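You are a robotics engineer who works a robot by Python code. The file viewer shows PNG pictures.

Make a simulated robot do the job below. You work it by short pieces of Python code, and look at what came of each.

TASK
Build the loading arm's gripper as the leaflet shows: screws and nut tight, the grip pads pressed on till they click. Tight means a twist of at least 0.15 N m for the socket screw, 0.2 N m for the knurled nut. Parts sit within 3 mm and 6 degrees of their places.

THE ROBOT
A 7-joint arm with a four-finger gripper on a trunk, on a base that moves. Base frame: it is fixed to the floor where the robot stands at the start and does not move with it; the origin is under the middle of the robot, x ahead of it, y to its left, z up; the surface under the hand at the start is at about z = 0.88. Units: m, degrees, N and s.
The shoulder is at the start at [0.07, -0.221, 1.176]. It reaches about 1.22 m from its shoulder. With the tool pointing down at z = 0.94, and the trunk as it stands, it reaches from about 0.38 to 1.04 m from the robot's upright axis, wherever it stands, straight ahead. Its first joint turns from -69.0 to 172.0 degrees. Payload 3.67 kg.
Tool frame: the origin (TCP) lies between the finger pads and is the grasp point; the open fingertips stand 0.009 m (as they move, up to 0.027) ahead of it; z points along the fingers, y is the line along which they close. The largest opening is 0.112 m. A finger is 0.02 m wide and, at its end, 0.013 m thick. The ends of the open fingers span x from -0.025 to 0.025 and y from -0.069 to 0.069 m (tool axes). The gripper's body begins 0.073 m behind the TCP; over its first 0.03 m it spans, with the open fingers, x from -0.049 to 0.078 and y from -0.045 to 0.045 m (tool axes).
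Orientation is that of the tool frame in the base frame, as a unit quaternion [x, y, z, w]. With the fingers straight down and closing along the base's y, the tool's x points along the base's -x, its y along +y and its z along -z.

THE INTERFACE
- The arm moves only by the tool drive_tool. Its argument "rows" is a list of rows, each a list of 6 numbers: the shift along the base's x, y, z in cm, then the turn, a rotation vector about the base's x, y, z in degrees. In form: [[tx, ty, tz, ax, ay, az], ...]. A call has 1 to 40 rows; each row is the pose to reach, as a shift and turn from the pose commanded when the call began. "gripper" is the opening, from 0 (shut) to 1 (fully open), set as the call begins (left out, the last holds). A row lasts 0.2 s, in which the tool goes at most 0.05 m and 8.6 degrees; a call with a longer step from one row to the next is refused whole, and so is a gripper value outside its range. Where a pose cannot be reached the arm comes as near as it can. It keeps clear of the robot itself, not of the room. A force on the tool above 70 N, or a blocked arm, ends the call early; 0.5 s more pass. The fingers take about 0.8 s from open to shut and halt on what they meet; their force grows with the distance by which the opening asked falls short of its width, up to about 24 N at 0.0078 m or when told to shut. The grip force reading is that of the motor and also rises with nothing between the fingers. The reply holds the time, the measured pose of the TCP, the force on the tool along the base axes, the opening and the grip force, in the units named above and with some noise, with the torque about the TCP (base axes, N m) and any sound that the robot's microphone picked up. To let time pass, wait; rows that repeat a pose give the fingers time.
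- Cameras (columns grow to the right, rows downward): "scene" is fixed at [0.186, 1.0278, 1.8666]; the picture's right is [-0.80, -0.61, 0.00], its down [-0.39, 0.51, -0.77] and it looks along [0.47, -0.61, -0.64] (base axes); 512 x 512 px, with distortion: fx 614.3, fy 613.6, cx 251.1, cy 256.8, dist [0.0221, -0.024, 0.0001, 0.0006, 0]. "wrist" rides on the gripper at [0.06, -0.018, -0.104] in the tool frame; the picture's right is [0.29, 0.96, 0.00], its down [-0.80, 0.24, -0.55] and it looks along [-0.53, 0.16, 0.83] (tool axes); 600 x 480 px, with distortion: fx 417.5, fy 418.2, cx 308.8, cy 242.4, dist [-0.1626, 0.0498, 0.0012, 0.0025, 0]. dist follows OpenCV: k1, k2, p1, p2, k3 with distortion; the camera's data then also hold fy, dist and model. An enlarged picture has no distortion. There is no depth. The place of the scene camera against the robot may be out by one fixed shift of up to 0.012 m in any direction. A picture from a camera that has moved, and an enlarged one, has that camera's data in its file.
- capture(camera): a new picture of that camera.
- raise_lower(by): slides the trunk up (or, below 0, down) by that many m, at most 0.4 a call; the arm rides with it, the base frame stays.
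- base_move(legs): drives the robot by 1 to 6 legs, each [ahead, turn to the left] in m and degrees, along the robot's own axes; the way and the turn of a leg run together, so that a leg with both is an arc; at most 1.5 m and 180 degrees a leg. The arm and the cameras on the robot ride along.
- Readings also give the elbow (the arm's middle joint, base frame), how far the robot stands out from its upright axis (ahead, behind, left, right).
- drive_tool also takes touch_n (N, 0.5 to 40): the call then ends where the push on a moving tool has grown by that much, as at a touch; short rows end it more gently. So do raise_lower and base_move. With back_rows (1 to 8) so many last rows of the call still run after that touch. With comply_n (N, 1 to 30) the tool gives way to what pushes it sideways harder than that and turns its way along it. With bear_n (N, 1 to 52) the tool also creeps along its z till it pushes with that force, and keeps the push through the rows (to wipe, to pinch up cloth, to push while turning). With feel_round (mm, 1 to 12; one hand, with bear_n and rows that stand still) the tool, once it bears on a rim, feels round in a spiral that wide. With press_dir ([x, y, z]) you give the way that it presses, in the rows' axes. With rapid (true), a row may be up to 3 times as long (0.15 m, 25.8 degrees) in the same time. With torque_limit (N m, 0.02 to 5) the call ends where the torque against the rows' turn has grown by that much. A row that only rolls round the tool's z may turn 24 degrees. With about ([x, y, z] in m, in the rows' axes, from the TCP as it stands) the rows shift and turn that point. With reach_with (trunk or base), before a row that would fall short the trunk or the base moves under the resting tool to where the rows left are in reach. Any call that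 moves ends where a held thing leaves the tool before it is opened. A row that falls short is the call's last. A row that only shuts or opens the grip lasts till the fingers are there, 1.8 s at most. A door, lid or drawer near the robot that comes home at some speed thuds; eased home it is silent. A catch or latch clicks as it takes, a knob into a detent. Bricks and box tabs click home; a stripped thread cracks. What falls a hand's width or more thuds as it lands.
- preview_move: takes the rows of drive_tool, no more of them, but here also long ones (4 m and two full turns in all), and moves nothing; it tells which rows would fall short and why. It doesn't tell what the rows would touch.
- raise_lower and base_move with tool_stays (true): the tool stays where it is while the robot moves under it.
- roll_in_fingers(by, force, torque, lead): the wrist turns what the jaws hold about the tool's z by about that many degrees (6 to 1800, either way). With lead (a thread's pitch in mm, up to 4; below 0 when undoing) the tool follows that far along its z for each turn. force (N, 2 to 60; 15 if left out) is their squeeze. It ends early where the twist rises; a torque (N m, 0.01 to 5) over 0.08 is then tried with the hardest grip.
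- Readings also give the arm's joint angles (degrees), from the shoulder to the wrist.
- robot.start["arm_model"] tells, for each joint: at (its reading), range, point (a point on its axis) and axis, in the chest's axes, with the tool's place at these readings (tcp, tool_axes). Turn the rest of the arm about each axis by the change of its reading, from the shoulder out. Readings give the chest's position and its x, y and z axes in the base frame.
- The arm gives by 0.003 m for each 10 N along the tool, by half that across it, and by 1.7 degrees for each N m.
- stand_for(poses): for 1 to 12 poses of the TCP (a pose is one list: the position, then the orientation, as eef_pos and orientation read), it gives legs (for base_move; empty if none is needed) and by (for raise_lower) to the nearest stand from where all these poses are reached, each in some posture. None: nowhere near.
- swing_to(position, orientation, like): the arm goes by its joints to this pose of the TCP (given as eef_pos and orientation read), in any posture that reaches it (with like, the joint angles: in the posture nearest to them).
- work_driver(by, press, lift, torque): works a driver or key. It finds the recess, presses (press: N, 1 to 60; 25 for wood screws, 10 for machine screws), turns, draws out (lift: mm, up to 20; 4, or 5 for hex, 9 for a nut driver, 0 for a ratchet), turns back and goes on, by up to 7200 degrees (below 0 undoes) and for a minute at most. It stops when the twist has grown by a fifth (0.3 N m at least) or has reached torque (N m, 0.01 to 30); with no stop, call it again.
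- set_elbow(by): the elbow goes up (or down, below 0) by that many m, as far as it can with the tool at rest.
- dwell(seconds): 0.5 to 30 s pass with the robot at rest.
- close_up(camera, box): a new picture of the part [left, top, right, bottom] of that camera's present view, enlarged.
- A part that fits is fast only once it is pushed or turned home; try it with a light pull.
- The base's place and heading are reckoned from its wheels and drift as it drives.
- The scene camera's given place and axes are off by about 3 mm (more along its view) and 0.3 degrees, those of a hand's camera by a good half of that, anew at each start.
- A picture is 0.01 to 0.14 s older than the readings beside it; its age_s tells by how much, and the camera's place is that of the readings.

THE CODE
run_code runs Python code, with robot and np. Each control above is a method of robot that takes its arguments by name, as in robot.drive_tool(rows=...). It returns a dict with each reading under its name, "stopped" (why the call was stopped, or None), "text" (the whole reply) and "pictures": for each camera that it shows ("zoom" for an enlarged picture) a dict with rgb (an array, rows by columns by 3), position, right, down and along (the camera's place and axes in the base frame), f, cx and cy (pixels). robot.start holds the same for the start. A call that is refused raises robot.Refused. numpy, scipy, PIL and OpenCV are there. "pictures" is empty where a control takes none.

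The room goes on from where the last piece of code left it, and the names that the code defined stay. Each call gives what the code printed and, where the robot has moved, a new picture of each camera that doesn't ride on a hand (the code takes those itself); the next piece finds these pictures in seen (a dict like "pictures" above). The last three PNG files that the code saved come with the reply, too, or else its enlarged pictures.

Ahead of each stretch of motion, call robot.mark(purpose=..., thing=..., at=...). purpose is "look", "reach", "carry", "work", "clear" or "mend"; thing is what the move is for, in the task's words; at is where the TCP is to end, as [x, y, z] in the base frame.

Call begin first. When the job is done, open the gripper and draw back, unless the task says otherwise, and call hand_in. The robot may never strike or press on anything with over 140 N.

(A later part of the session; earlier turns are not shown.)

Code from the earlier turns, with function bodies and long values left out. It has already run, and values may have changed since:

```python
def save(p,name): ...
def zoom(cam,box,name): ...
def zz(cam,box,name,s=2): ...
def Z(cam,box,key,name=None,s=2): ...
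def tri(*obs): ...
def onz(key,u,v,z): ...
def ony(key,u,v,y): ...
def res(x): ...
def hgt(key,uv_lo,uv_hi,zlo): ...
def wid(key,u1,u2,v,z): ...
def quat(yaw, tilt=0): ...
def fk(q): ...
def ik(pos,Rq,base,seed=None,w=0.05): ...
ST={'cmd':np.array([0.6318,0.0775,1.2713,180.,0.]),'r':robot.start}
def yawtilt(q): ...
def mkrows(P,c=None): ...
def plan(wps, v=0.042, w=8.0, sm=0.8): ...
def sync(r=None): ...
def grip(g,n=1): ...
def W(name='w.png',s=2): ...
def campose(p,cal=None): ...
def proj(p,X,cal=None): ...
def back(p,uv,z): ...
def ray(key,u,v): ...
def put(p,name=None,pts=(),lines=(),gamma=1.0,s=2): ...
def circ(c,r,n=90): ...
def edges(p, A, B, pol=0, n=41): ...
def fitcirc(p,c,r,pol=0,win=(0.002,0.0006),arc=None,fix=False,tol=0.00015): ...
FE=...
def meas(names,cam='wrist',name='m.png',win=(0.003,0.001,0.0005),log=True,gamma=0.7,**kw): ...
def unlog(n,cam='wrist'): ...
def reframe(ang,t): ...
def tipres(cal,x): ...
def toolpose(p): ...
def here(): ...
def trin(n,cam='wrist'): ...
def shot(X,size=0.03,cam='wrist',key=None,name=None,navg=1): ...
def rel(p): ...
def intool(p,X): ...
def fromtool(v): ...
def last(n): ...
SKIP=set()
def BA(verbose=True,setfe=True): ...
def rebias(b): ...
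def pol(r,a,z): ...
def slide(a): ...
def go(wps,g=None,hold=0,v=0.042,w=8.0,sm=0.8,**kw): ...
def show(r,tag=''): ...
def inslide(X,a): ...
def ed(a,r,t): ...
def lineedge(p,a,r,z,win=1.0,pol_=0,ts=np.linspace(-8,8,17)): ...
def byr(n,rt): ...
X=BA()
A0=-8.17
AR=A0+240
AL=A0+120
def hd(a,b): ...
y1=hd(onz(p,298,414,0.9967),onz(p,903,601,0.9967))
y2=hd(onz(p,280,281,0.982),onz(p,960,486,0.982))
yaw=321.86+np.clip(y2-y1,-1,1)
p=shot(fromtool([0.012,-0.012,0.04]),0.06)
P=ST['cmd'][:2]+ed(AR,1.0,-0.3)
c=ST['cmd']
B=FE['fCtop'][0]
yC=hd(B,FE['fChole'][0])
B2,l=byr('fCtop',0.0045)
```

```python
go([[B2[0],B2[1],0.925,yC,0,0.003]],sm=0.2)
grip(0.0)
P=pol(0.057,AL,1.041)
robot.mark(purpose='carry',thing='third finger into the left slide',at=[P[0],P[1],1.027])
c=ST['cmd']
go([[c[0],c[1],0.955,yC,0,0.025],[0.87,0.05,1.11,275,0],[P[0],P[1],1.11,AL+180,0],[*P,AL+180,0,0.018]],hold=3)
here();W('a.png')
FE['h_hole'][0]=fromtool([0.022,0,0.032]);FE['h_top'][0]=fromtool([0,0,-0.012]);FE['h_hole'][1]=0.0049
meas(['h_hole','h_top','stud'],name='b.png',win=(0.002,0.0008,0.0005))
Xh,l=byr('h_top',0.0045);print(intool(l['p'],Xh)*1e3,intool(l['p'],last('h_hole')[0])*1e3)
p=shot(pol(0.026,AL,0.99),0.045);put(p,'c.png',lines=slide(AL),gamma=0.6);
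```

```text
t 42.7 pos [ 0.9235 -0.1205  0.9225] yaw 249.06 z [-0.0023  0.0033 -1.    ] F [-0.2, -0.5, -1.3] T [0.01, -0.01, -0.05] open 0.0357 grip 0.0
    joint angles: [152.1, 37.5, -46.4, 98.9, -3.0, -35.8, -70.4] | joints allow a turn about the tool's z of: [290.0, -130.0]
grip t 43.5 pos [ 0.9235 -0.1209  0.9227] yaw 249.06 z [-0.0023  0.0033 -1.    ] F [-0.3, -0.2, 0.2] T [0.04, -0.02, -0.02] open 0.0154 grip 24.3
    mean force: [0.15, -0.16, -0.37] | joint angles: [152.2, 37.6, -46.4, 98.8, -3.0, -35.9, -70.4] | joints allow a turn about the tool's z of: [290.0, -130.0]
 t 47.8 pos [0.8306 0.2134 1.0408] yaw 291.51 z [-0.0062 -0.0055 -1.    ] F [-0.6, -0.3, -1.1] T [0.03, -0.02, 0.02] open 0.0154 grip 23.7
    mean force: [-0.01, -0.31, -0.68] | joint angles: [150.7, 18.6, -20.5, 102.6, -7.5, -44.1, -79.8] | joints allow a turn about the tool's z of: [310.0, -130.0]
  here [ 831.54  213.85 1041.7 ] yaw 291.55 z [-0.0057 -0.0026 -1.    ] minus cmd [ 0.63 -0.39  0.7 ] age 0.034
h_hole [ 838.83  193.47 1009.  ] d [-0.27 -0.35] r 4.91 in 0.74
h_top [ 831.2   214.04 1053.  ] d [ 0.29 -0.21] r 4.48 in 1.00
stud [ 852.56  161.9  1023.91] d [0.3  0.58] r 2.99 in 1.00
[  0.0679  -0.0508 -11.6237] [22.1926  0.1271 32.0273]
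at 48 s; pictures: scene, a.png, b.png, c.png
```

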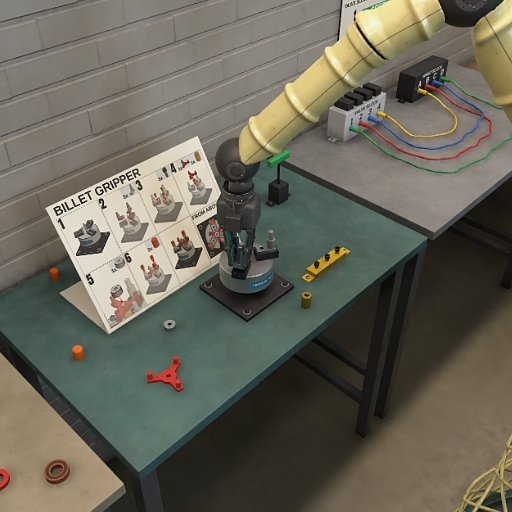

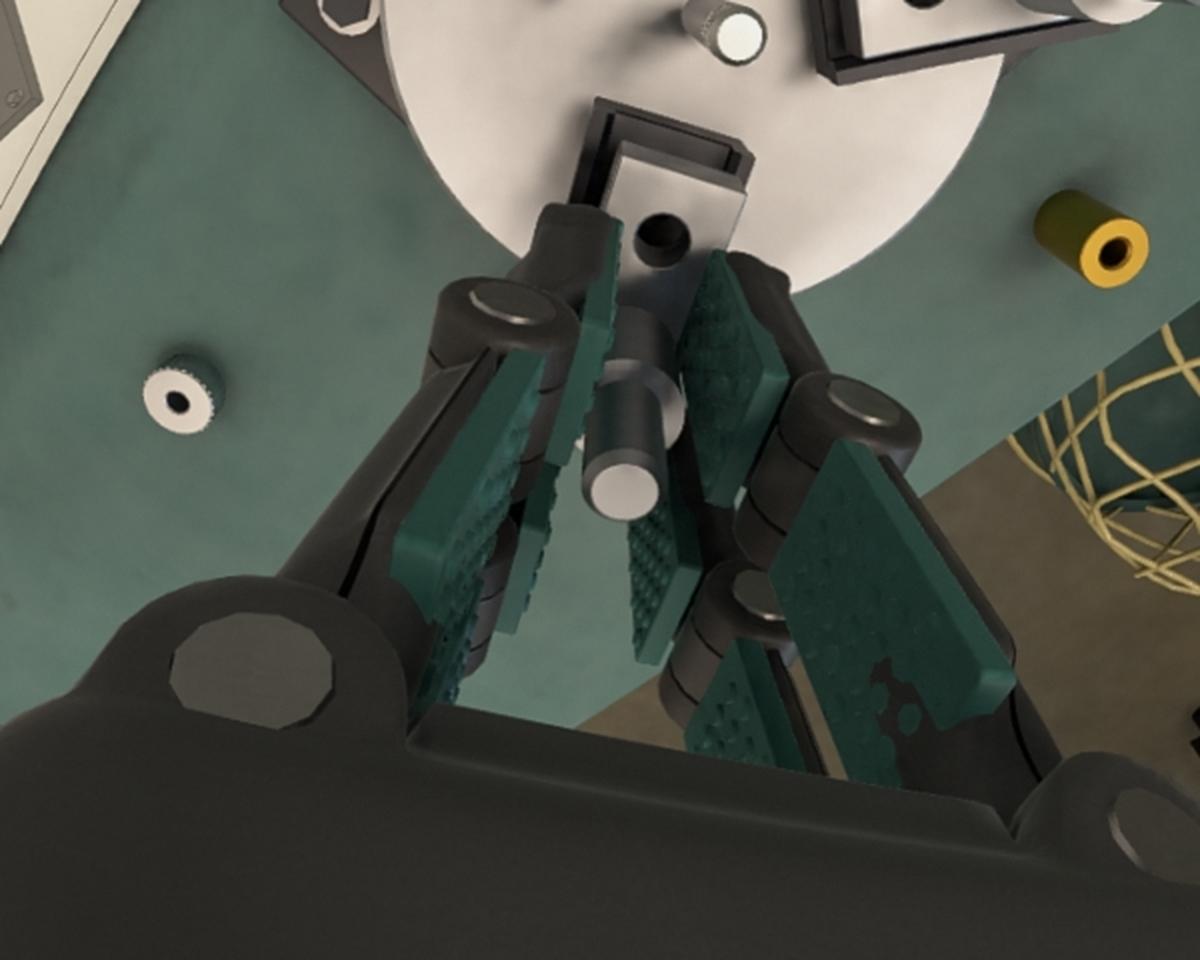

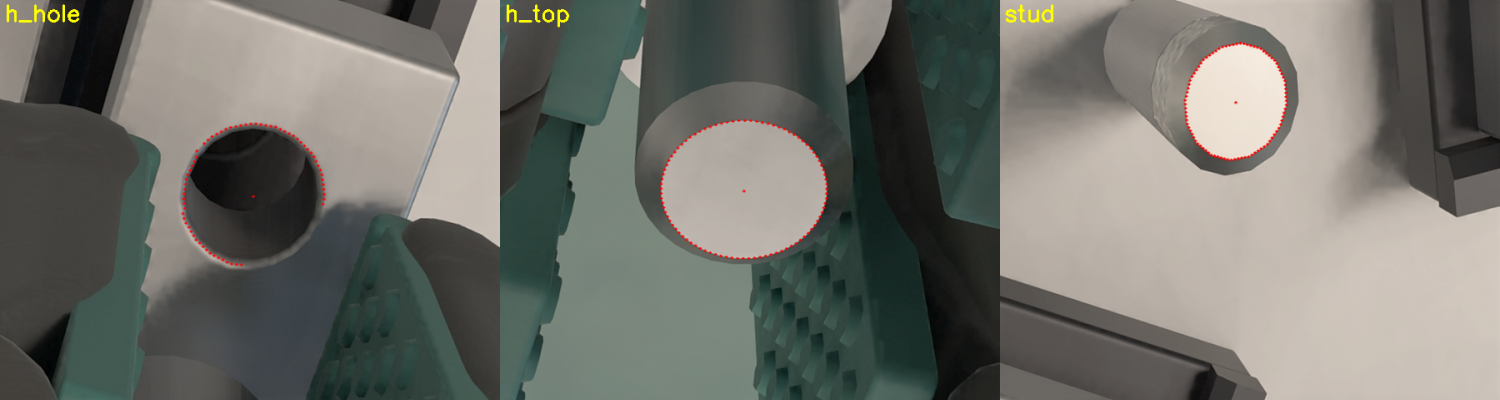

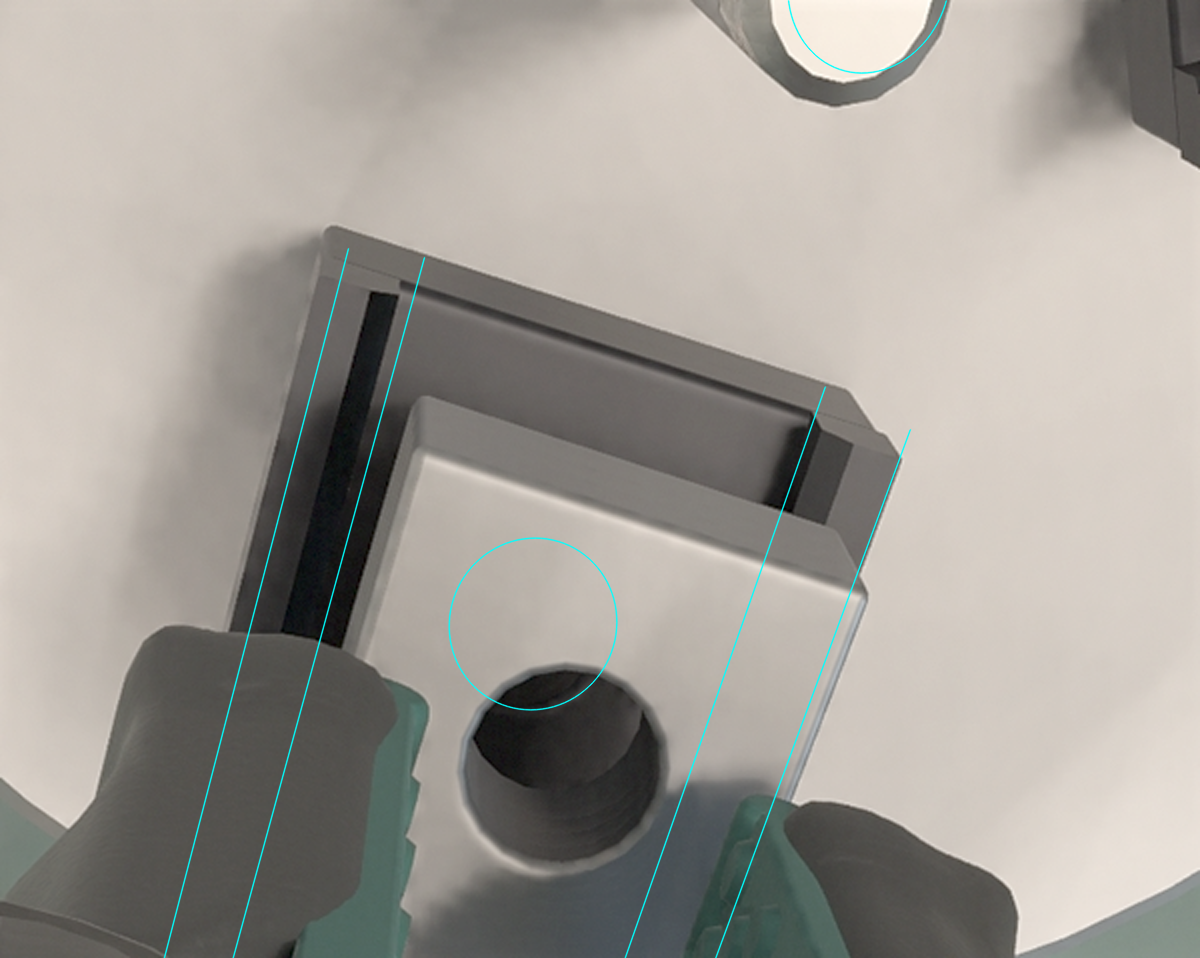

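```python
meas(['nut','sleeve'],name='a.png',win=(0.003,0.001,0.0005))
s1,s2_=onz(p,400,282,0.9828),onz(p,815,412,0.9828);f1,f2=onz(p,422,453,1.0086),onz(p,869,593,1.0086)
print(inslide(s1,AL),inslide(s2_,AL),inslide(f1,AL),inslide(f2,AL),inslide(last('h_hole')[0],AL),hd(s1,s2_),hd(f1,f2))
so=(inslide(s1,AL)+inslide(s2_,AL))/2-[20,0];ho=inslide(last('h_hole')[0],AL);dy=np.clip(hd(s1,s2_)-hd(f1,f2),-1,1)*0.5+0.25
d=np.array([35-0.3,0])+so-ho;d[1]+=np.radians(dy)*22;print(d,dy)
P=ST['cmd'][:2]+ed(AL,*d);yaw=AL+180+dy
r=go([[*P,1.035,yaw,0,0.004],[*P,1.0258,yaw,0,0.003]],sm=0.3,touch_n=7,hold=3)
here();p=shot(pol(0.026,AL,0.99),0.045)
def check(a):
    z=fromtool([0,0,0.0324])[2]
    hc,hr,uv,_=fitcirc(p,fromtool([0.0222,0,0.0324]),0.0049,1,(0.001,0.0006));r1,uv1=lineedge(p,a,20.0,z-0.012,2.0,-1)
    print(inslide(hc,a),r1,'hole r',inslide(hc,a)[0]-r1+19.95)
    put(p,'c.png',gamma=0.5,pts=list(uv)+list(uv1),lines=[circ(hc-[0,0,0.012],0.0046)])
check(AL)
```

```text
nut [911.96 364.93 894.  ] d [ 1.15 -0.95] r 12.55 in 0.92
sleeve [708.98 128.44 913.32] d [0.86 0.32] r 10.57 in 1.00
[ 20.48 -11.85] [20.33 10.95] [ 23.2  -10.13] [23.23 11.32] [34.77  0.38] 202.21407650025262 201.75399288181015
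[ 0.335  -0.6457] 0.48004180922123396
 t 49.3 pos [0.831 0.216 1.031] yaw 292.02 z [-0.0078 -0.0044 -1.    ] F [-0.4, 1.0, 0.3] T [0.01, -0.04, 0.02] open 0.0154 grip 23.9
    joint angles: [150.0, 19.0, -20.2, 102.5, -7.8, -43.5, -80.0] | joints allow a turn about the tool's z of: [310.0, -130.0] | stopped in row 5: the force on the tool changed by as much as was asked; the commanded pose now lies on the row's line, as far along as the tool got
  here [ 830.94  215.17 1032.14] yaw 291.98 z [-0.0051 -0.0034 -1.    ] minus cmd [-0.45  0.38  1.11] age 0.025
[35.22 -0.39] 18.26 hole r 36.91
at 49 s; pictures: scene, a.png, c.png
```

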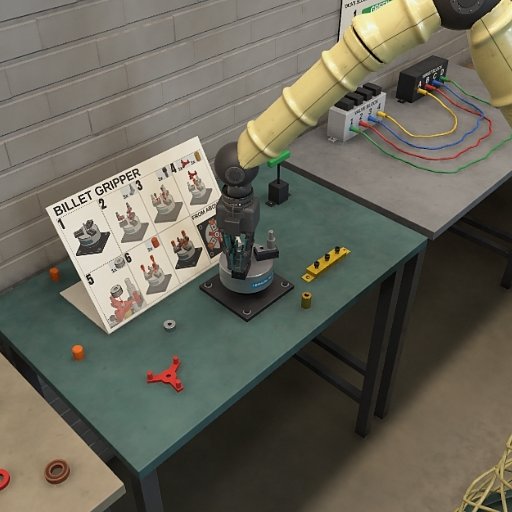

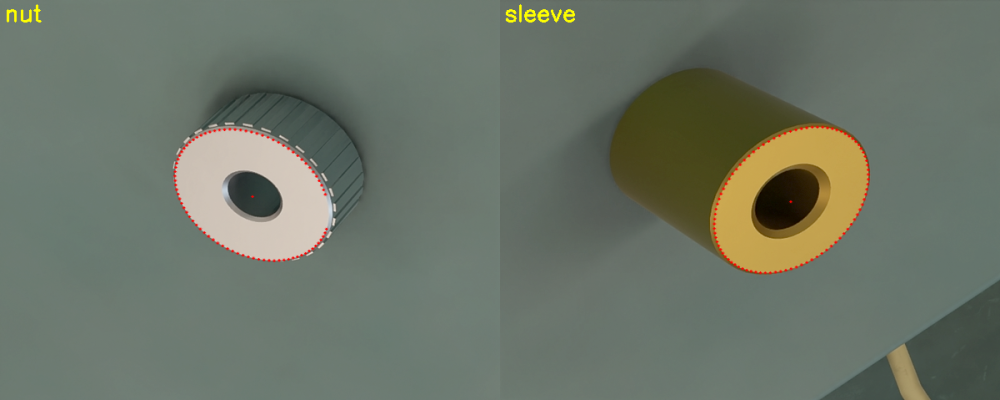

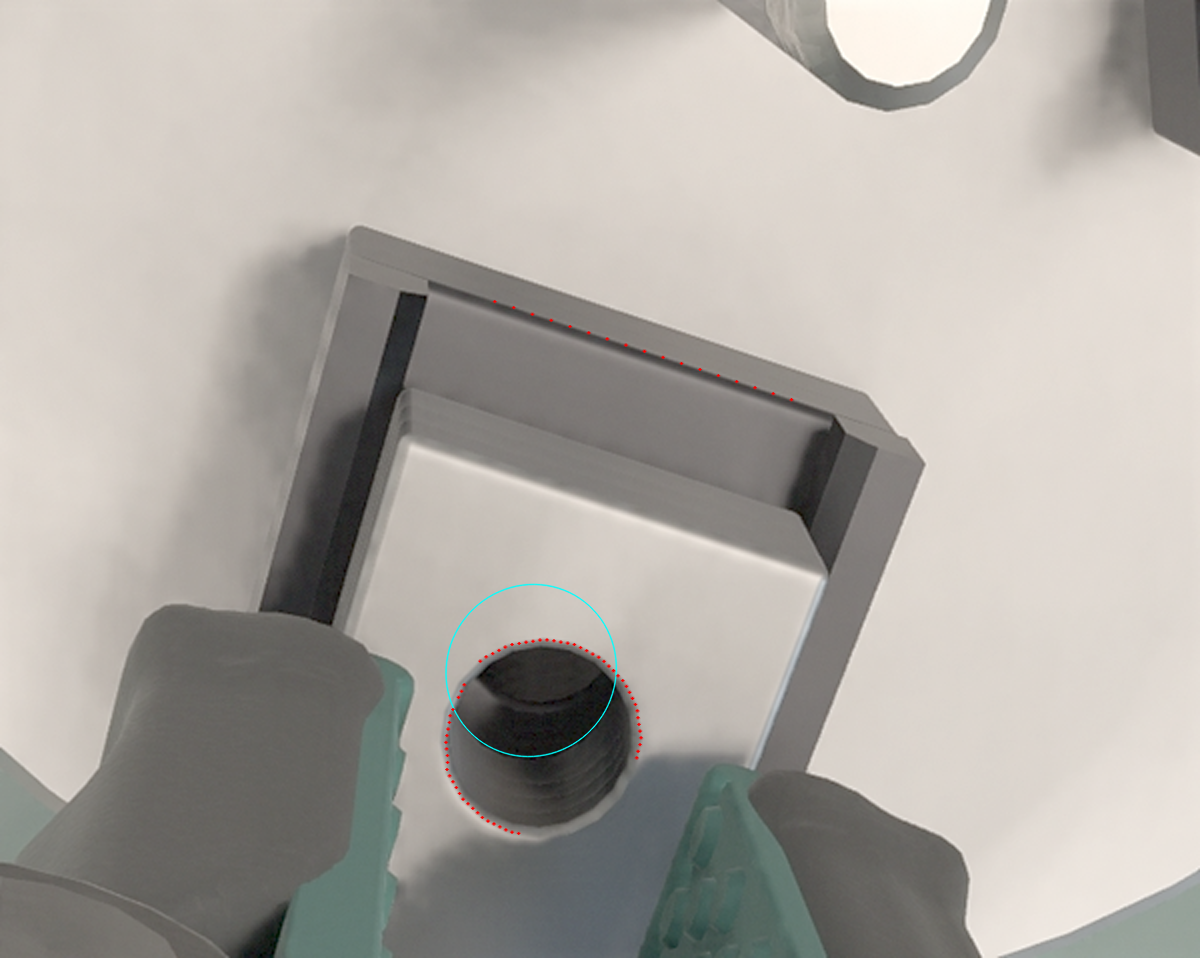

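```python
s1,s2_=onz(p,429,282,0.9823),onz(p,834,417,0.9823);f1,f2=onz(p,403,438,0.9986),onz(p,830,575,0.9986)
print(inslide(s1,AL),inslide(s2_,AL),inslide(f1,AL),inslide(f2,AL))
d=(inslide(s1,AL)+inslide(s2_,AL))/2+[3.1,0]-(inslide(f1,AL)+inslide(f2,AL))/2;print(d)
P=ST['cmd'][:2]+ed(AL,*d)
r=go([[*P,1.0315,yaw,0,0.001],[*P,1.0256,yaw,0,0.002]],sm=0.2,touch_n=7,hold=3)
here();p=shot(pol(0.026,AL,0.99),0.045);check(AL)
```

```text
[ 18.99 -11.14] [19.02 11.34] [ 23.54 -11.3 ] [23.53 10.49]
[-1.43   0.505]
 t 51.3 pos [0.8298 0.2127 1.0262] yaw 292.02 z [-0.0078 -0.0044 -1.    ] F [-0.4, -0.5, 2.4] T [0.0, -0.02, 0.0] open 0.0154 grip 24.4
    mean force: [-0.56, -0.31, 1.64] | joint angles: [149.7, 19.2, -20.2, 102.7, -7.9, -42.9, -80.1] | joints allow a turn about the tool's z of: [310.0, -130.0]
  here [ 832.02  214.55 1027.01] yaw 292.00 z [-0.0061 -0.0006 -1.    ] minus cmd [0.57 1.27 1.41] age 0.031
[33.84  0.14] 19.36 hole r 34.43000000000001
at 51 s; pictures: scene, c.png
```

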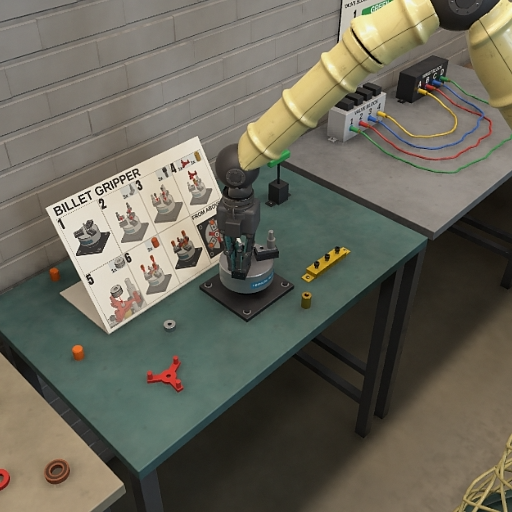

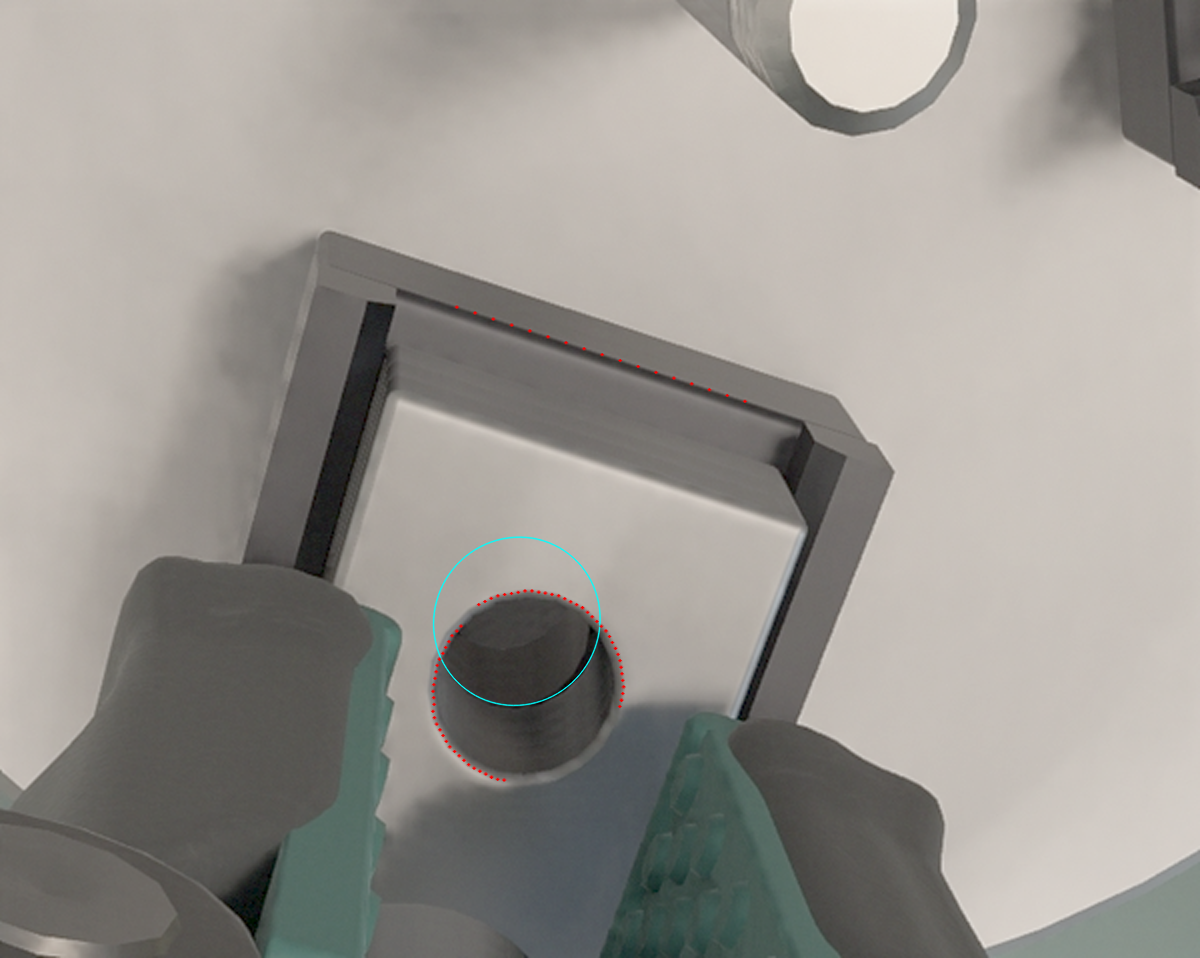

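```python
P=ST['cmd'][:2]+ed(AL,0.8,0)
r=go([[*P,1.0258,yaw,0,0.002]],sm=0.2,hold=2)
p=shot(pol(0.026,AL,0.99),0.045);check(AL)
robot.mark(purpose='clear',thing='third finger of the gripper',at=[0.831,0.214,1.09])
grip(0.028)
c=ST['cmd'];S=FE['scr2'][0];yS=A0+360;T=S[:2]-ed(yS,15,0)
robot.mark(purpose='reach',thing='first socket screw',at=[T[0],T[1],0.9285])
go([[c[0],c[1],1.095,c[3],0,0.025],[0.76,0.04,1.085,335,0],[*T,0.99,yS,0],[*T,0.9285,yS,0,0.02]],hold=3)
here();W('a.png')
FE['aL']=[pol(0.035,AL,0.9948),0.0046,1];FE['tL']=[pol(0.057,AL,1.039),0.0045,0]
meas(['tL'],cam='scene',name='tmp.png',win=(0.001,0.0005));print(inslide(last('tL')[0],AL))
meas(['scr2','scr1','scr3'],name='b.png');print(intool(last('scr2')[1]['p'],last('scr2')[0])*1e3)
put(shot(pol(0,0,1.0),0.15,cam='scene'),'d.png');
```

```text
t 52.2 pos [0.8293 0.2127 1.0262] yaw 292.02 z [-0.0056 -0.0011 -1.    ] F [1.8, -0.4, 2.4] T [0.0, -0.05, 0.03] open 0.0154 grip 24.2
    mean force: [1.37, -0.49, 1.16] | joint angles: [149.8, 19.2, -20.2, 102.8, -8.0, -42.7, -80.0] | joints allow a turn about the tool's z of: [310.0, -130.0]
[34.63  0.1 ] 18.38 hole r 36.2
grip t 52.8 pos [0.8309 0.2144 1.0252] yaw 292.02 z [-0.0056 -0.0011 -1.    ] F [-0.2, -0.4, 0.0] T [-0.02, 0.01, -0.04] open 0.0277 grip 0.1
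    mean force: [0.51, 0.07, 0.56] | joint angles: [149.7, 19.2, -20.2, 102.8, -8.0, -42.7, -80.0] | joints allow a turn about the tool's z of: [310.0, -130.0]
 t 56.9 pos [ 0.7285 -0.0229  0.9283] yaw 351.51 z [-0.0023 -0.0038 -1.    ] F [0.1, -0.6, -0.5] T [0.04, 0.01, 0.01] open 0.0277 grip 0.1
    mean force: [0.32, 0.15, 0.27] | joint angles: [162.0, 29.9, -39.7, 127.1, -27.4, -21.9, -140.2] | joints allow a turn about the tool's z of: [360.0, -50.0]
  here [729.58 -23.3  931.62] yaw 351.62 z [-0.0011 -0.0052 -1.    ] minus cmd [-0.18 -0.25  3.12] age 0.027
tL [ 830.98  213.81 1039.  ] d [ 0.06 -0.43] r 4.49 in 0.72
[56.58  0.1 ]
scr2 [746.12 -25.72 911.  ] d [ 1.52 -0.54] r 6.44 in 0.90
scr1 [740.32 -65.21 911.  ] d [ 1.46 -0.39] r 6.13 in 0.54
scr3 [751.52  13.6  911.  ] d [ 1.24 -0.8 ] r 6.17 in 0.67
[16.5906  0.2015 17.4903]
at 57 s; pictures: scene, tmp.png, b.png, d.png
```

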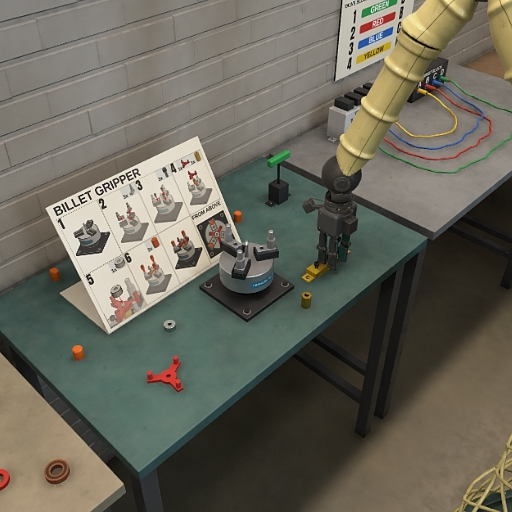

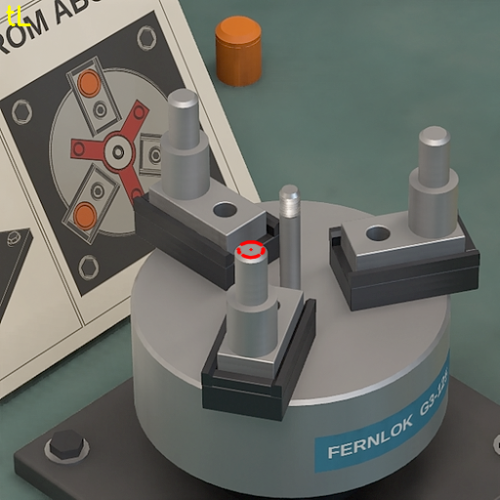

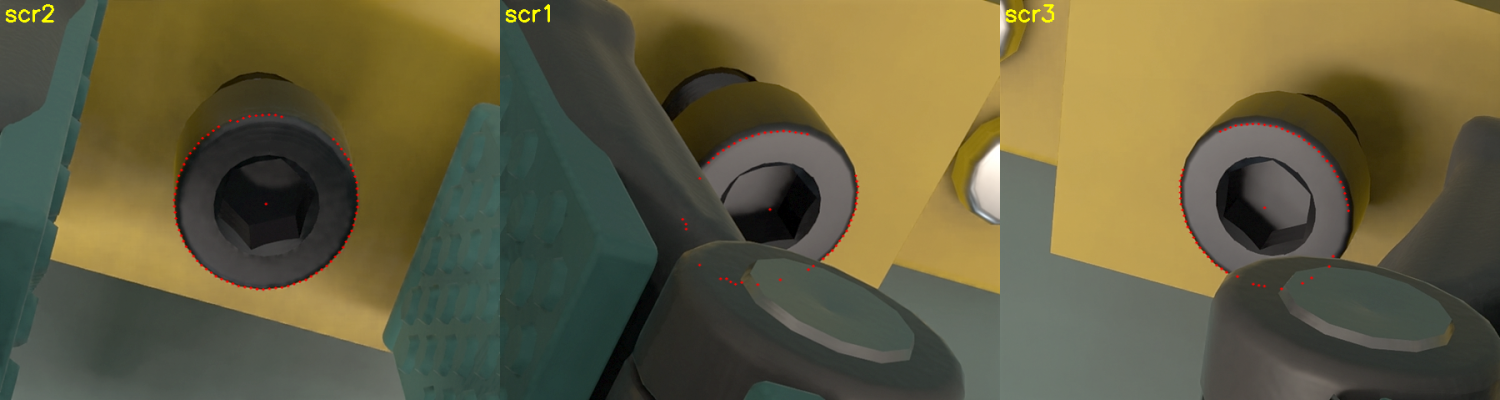

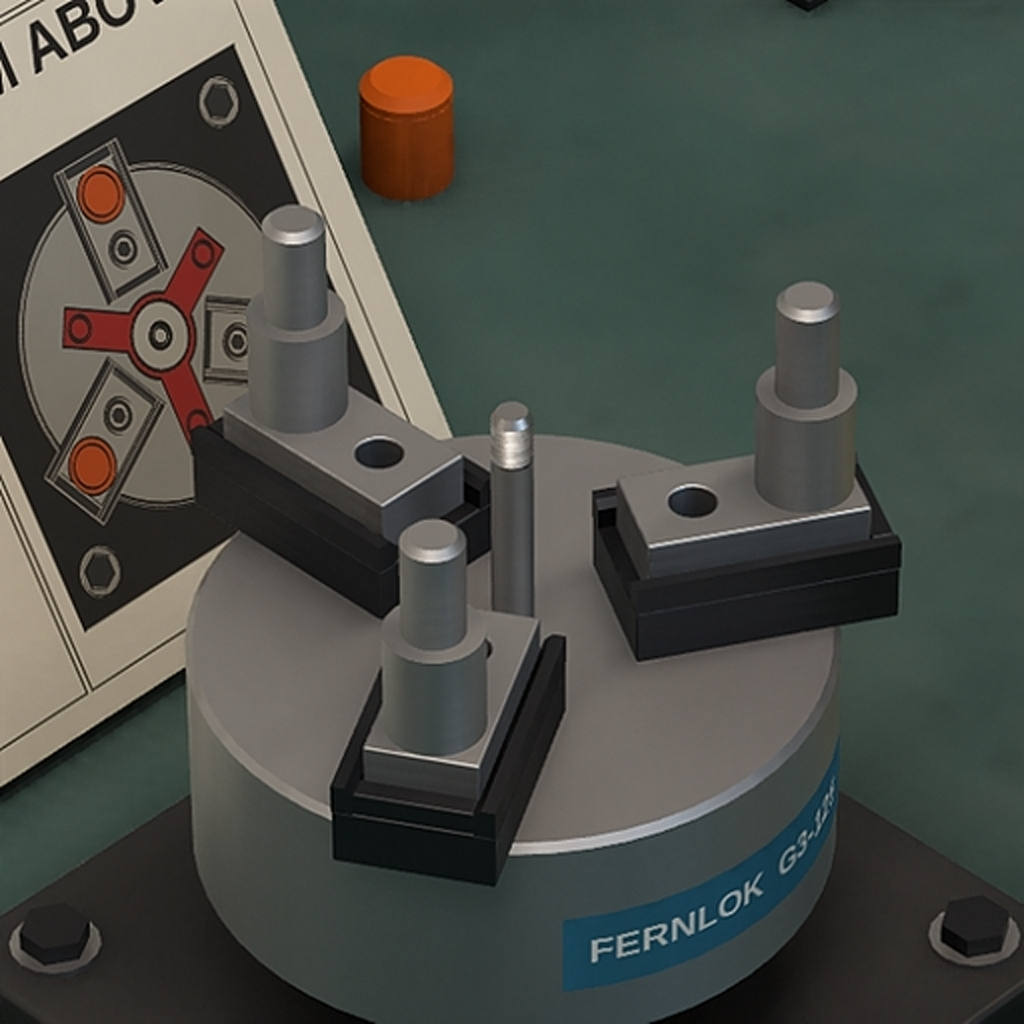

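```python
unlog('scr1');unlog('scr2');unlog('scr3')
grip(0.008,2)
put(shot(fromtool([0.016,0,0.025]),0.04),'a.png',gamma=0.6)
c=ST['cmd'];P=pol(0.035-0.0162,A0,1.056)
robot.mark(purpose='carry',thing='first socket screw into the far finger',at=[P[0],P[1],1.029])
if ST['r']['opening']>0.0095:
    go([[c[0],c[1],0.952,yS,0,0.012],[c[0]+0.02,c[1]+0.03,1.03,yS,0],[0.80,0.06,1.105,yS,0],[P[0],P[1],1.10,yS,0],[*P,yS,0,0.016]],hold=3)
    here();W('b.png');p=shot(fromtool([0.016,0,0.04]),0.04,navg=3);put(p,'c.png',gamma=0.5)
```

```text
grip t 58.1 pos [ 0.7289 -0.0225  0.9283] yaw 351.51 z [-0.0023 -0.0038 -1.    ] F [0.3, -0.7, 0.5] T [-0.01, 0.0, 0.01] open 0.0132 grip 12.9
    mean force: [0.15, 0.28, -0.01] | joint angles: [162.1, 30.0, -39.7, 127.0, -27.4, -22.1, -140.2] | joints allow a turn about the tool's z of: [360.0, -50.0]
 t 61.8 pos [0.8701 0.1582 1.0567] yaw 351.51 z [-0.0023 -0.0038 -1.    ] F [0.8, 0.4, -0.4] T [0.02, -0.02, -0.01] open 0.0132 grip 13.5
    mean force: [0.24, 0.06, 0.03] | joint angles: [154.5, 25.4, -22.4, 100.1, -15.5, -47.4, -139.4] | joints allow a turn about the tool's z of: [360.0, -70.0]
  here [ 870.94  155.88 1056.58] yaw 351.65 z [-0.0024 -0.0032 -1.    ] minus cmd [ 0.22 -2.78  0.58] age 0.042
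at 62 s; pictures: scene, a.png, b.png, c.png
```

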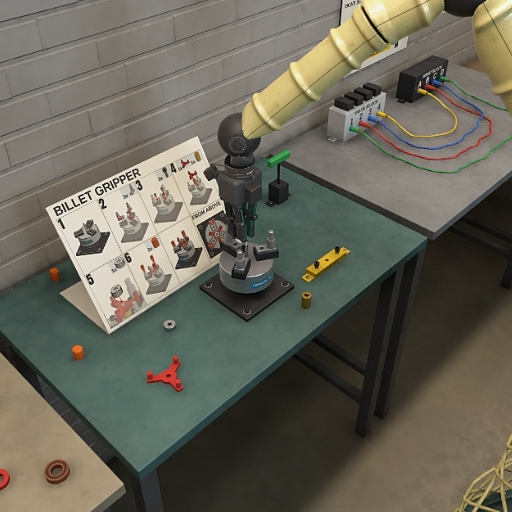

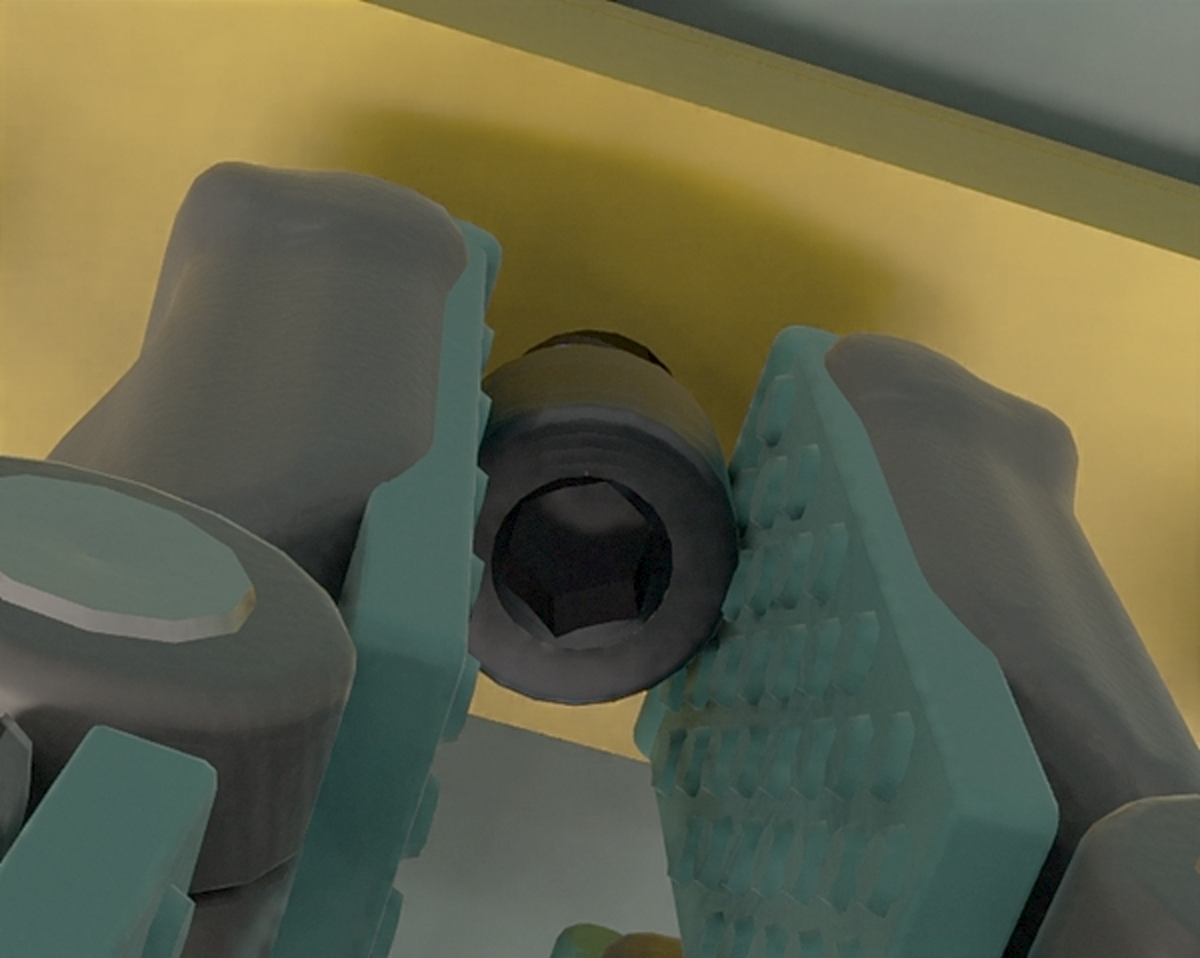

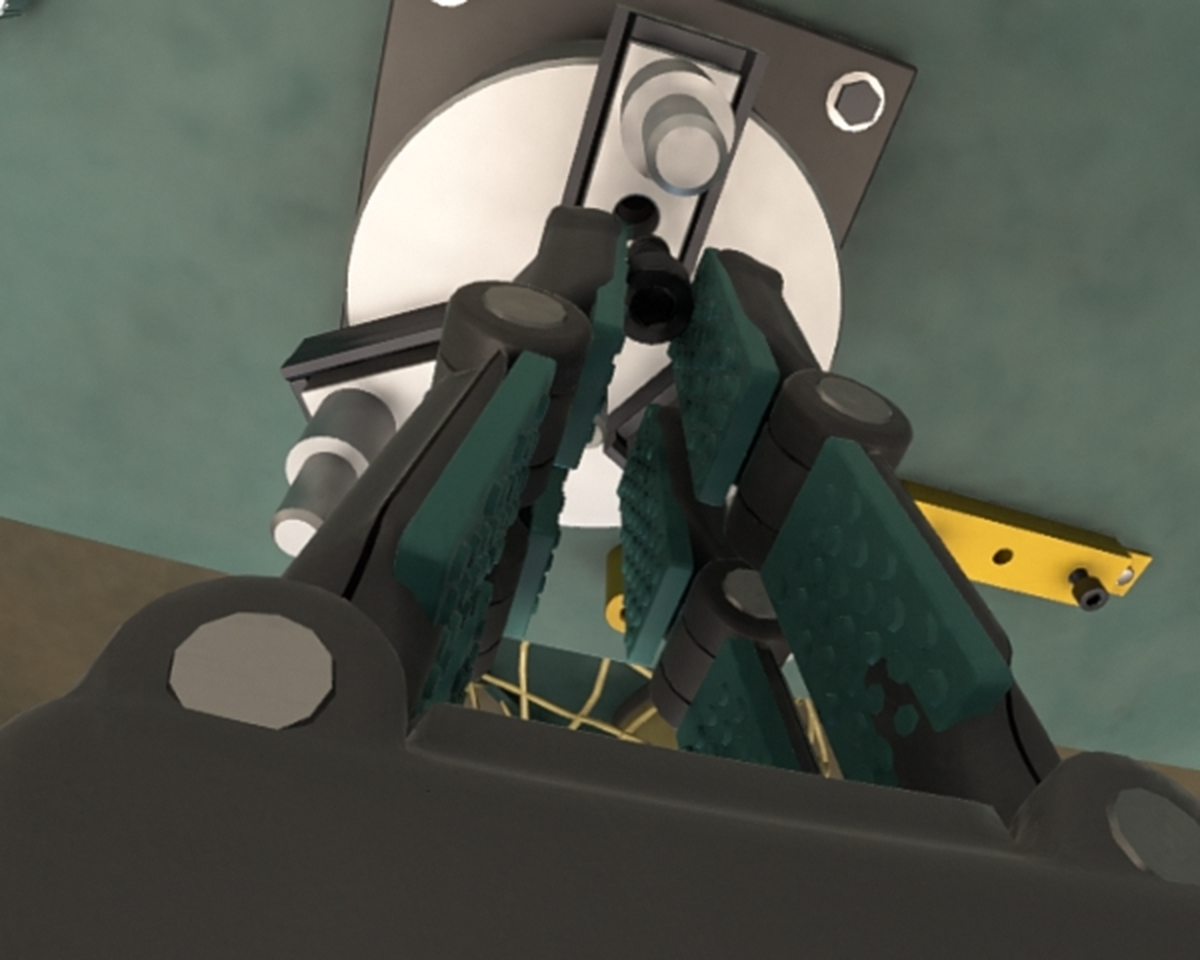

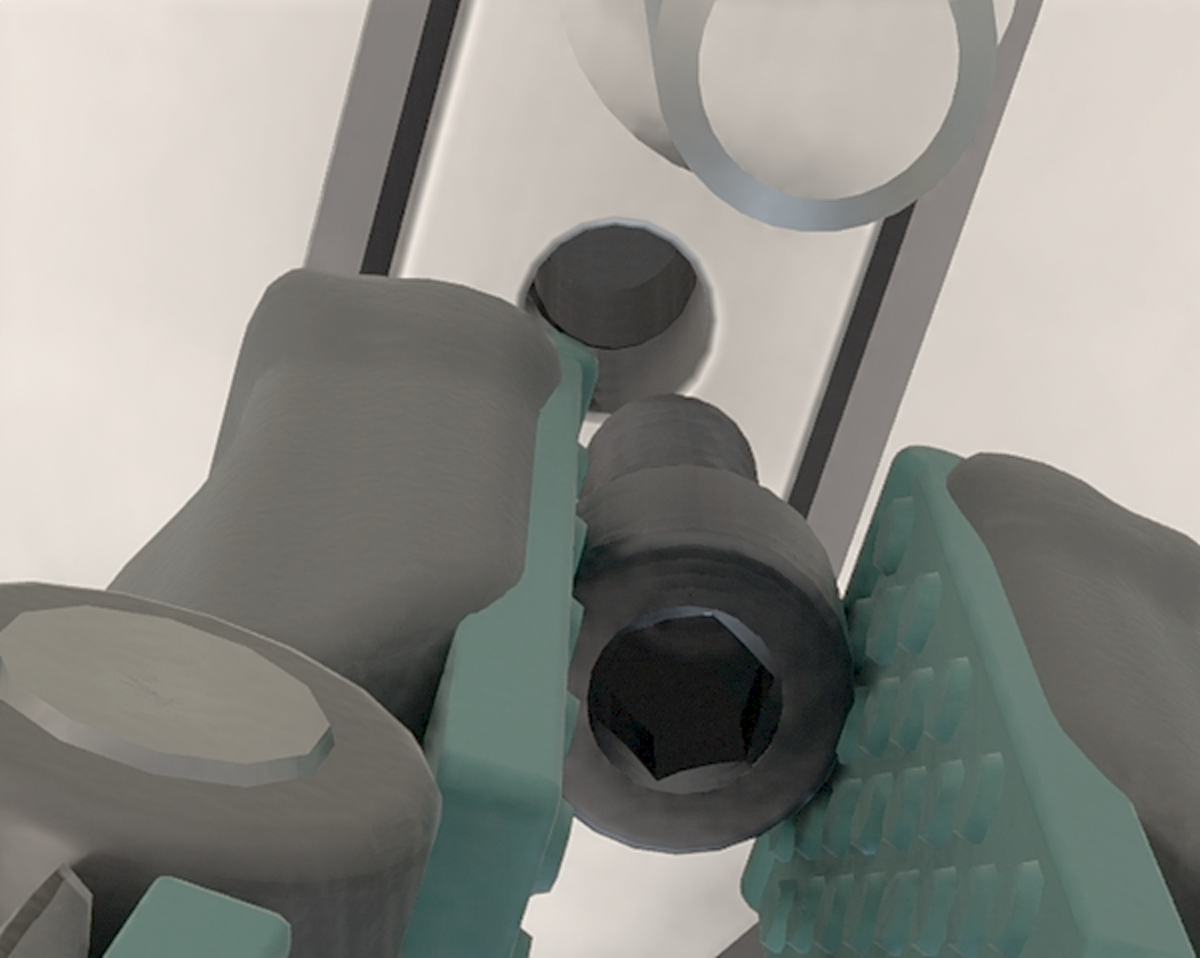

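```python
meas(['aF','tF'],name='a.png',win=(0.002,0.001,0.0005))
Xt,l=byr('tF',0.0045);print('pin top by radius',(Xt-FE['tF'][0])*1e3)
def screwpose(p,zt=0.0185):
    t,R=toolpose(p);c0=t+R@[0.016,0,zt]
    sc,sr,uv,fr=fitcirc(p,c0,0.004,1,(0.0015,0.0006));print('socket',intool(p,sc)*1e3,sr*1e3,fr)
    yw=ST['cmd'][3]
    tc,tr,uv2,fr=fitcirc(p,sc+R[:,2]*0.027,0.004,1,(0.001,0.0005),arc=[(yw-40,yw+90)],fix=True);print('tip',intool(p,tc)*1e3,tr*1e3,fr)
    hc,hr,uv3,fr=fitcirc(p,sc+R[:,2]*0.0078,0.0065,0,(0.0006,0.0004),arc=[(yw-50,yw+80)],fix=True);print('head bottom',intool(p,hc)*1e3,fr)
    return sc,tc,list(uv)+list(uv2)+list(uv3)
sc,tc,uv=screwpose(p);put(p,'b.png',gamma=0.5,pts=uv,lines=[circ(sc-[0,0,0.0005],0.0065)])
print('hole-tip',(last('aF')[0]-tc)*1e3,'hole-head',(last('aF')[0]-sc)*1e3)
put(shot(pol(0.03,A0,1.01),0.05,cam='scene'),'c.png',gamma=0.6,lines=[circ(tc,0.004)]);
```

```text
aF [887.85 158.39 994.78] d [0.71 1.71] r 4.88 in 0.58
tF [ 909.71  155.33 1038.98] d [0.88 1.78] r 4.45 in 1.00
pin top by radius [ 0.6024  1.618  -1.4108]
socket [15.0367  0.2526 18.502 ] 3.711384967412597 0.5555555555555556
tip [15.1933  0.4033 45.5022] 4.0 0.7954545454545454
head bottom [15.5459  0.2043 26.3012] 0.7954545454545454
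hole-tip [  2.2368   2.4598 -15.6976] hole-head [  2.3228   2.2179 -42.6974]
at 62 s; pictures: a.png, b.png, c.png
```

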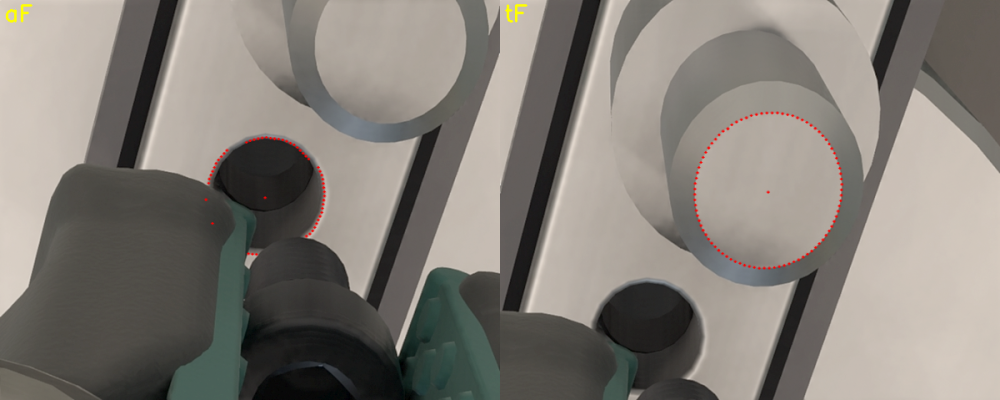

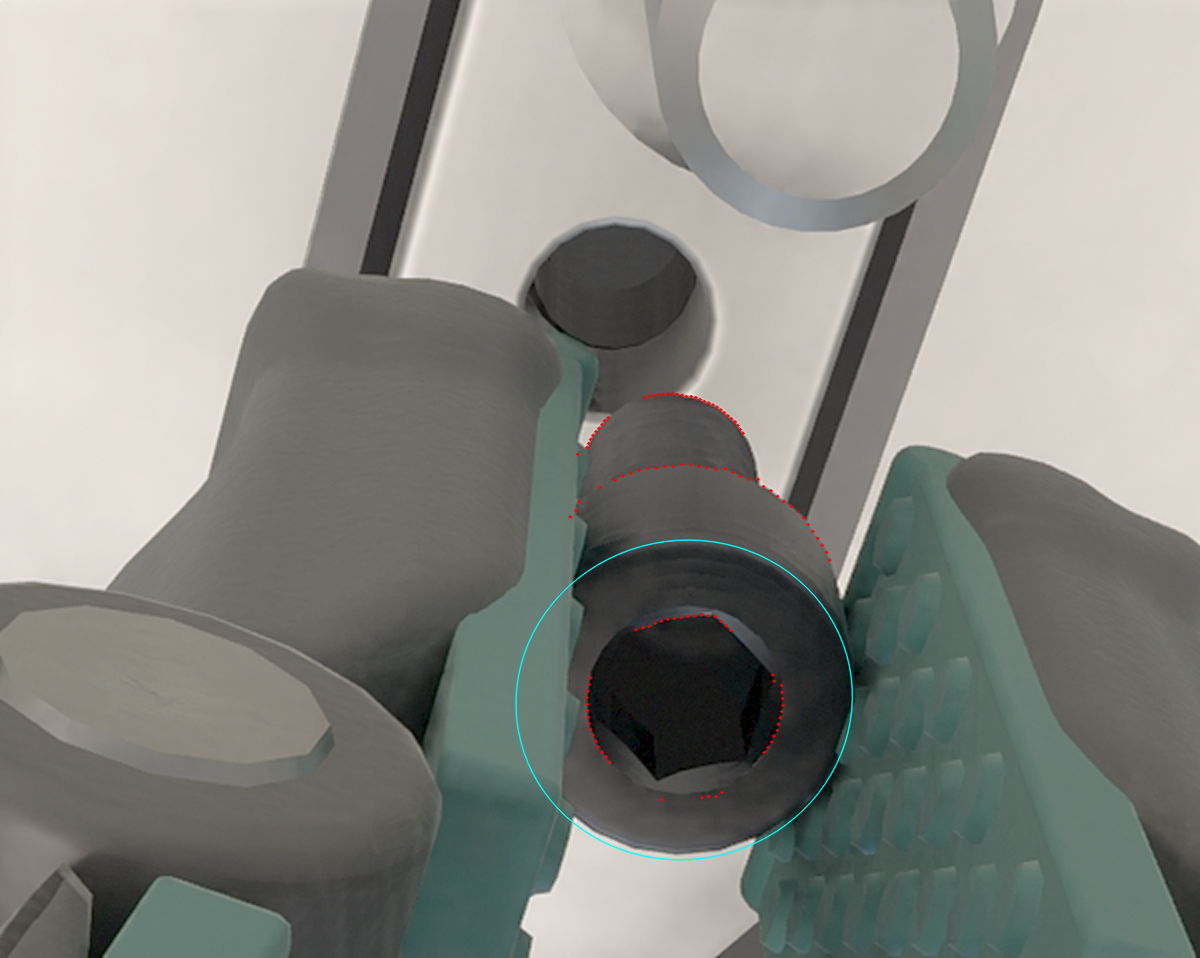

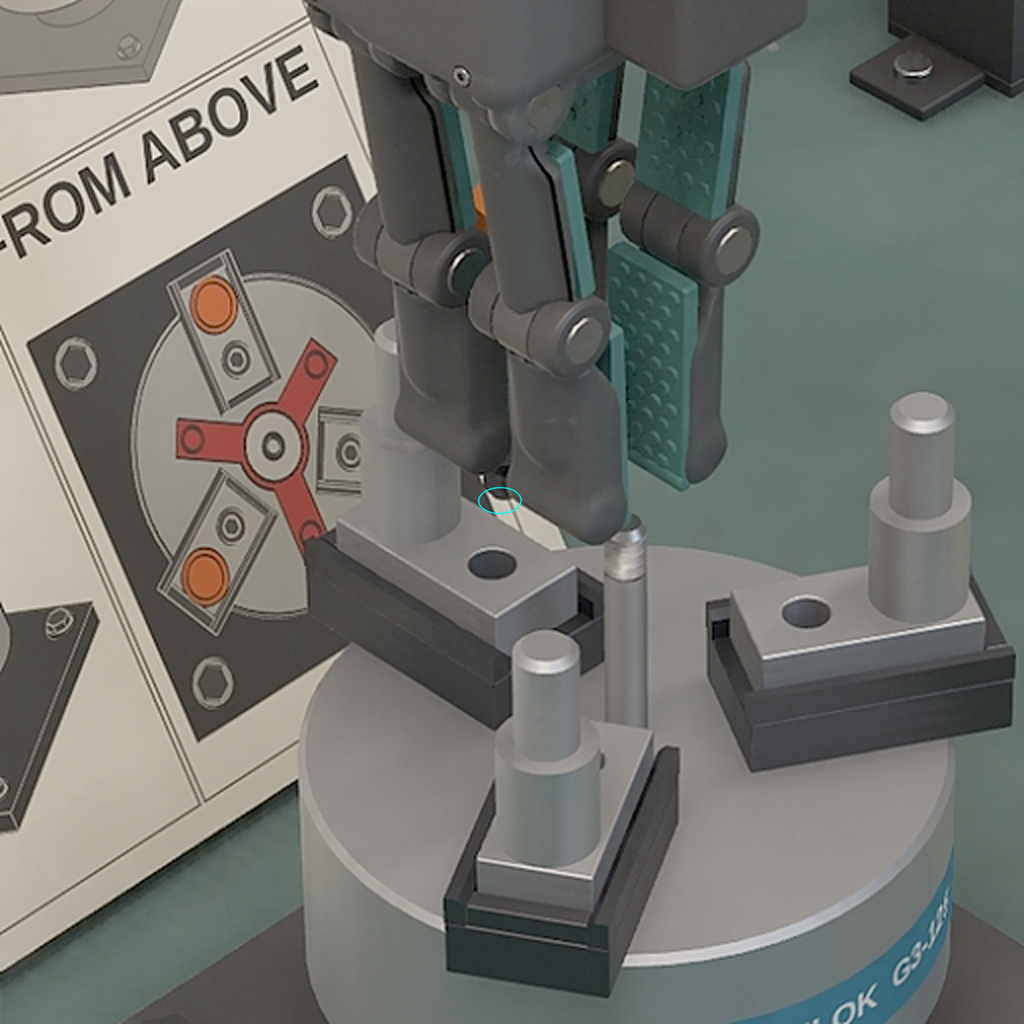

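```python
P=ST['cmd'][:2]+[0.0013,0.0019]
r=go([[*P,1.053,yS,0,0.003],[*P,1.0415,yS,0,0.005]],sm=0.3,touch_n=5,hold=3)
def lookscrew(n):
    global p
    here();meas(['t'+n],name='a.png',win=(0.003,0.001,0.0005));Xt,l=byr('t'+n,0.0045);off=Xt-FE['t'+n][0];print('offset by radius',off*1e3)
    p=shot(fromtool([0.016,0,0.04]),0.04,navg=3);sc,tc,uv=screwpose(p,ST['zt']);H=FE['a'+n][0]+off
    put(p,'b.png',gamma=0.5,pts=uv,lines=[circ(H,0.0049)]);print('hole-tip',(H-tc)*1e3);return H-tc
ST['zt']=0.017
d=lookscrew('F')
```

```text
t 63.6 pos [0.8726 0.1602 1.0405] yaw 351.51 z [-0.0023 -0.0038 -1.    ] F [-0.2, -0.5, -0.6] T [-0.03, -0.01, 0.0] open 0.0132 grip 13.6
    mean force: [0.02, -0.07, -0.57] | joint angles: [153.2, 25.9, -22.0, 100.0, -15.8, -46.2, -139.1] | joints allow a turn about the tool's z of: [360.0, -70.0]
  here [ 871.68  158.22 1043.42] yaw 351.67 z [-0.0031 -0.0035 -1.    ] minus cmd [-0.34 -2.34  1.92] age 0.047
tF [ 908.98  154.9  1038.98] d [0.14 1.35] r 4.45 in 1.00
offset by radius [-0.154   1.1585 -1.2433]
socket [15.7858 -0.3484 16.9993] 3.4796535657293988 0.5555555555555556
tip [16.9006 -0.2664 43.9978] 4.0 0.9318181818181818
head bottom [15.9817 -0.0713 24.7998] 0.8181818181818182
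hole-tip [-1.7028 -0.4089 -3.9375]
at 64 s; pictures: scene, a.png, b.png
```

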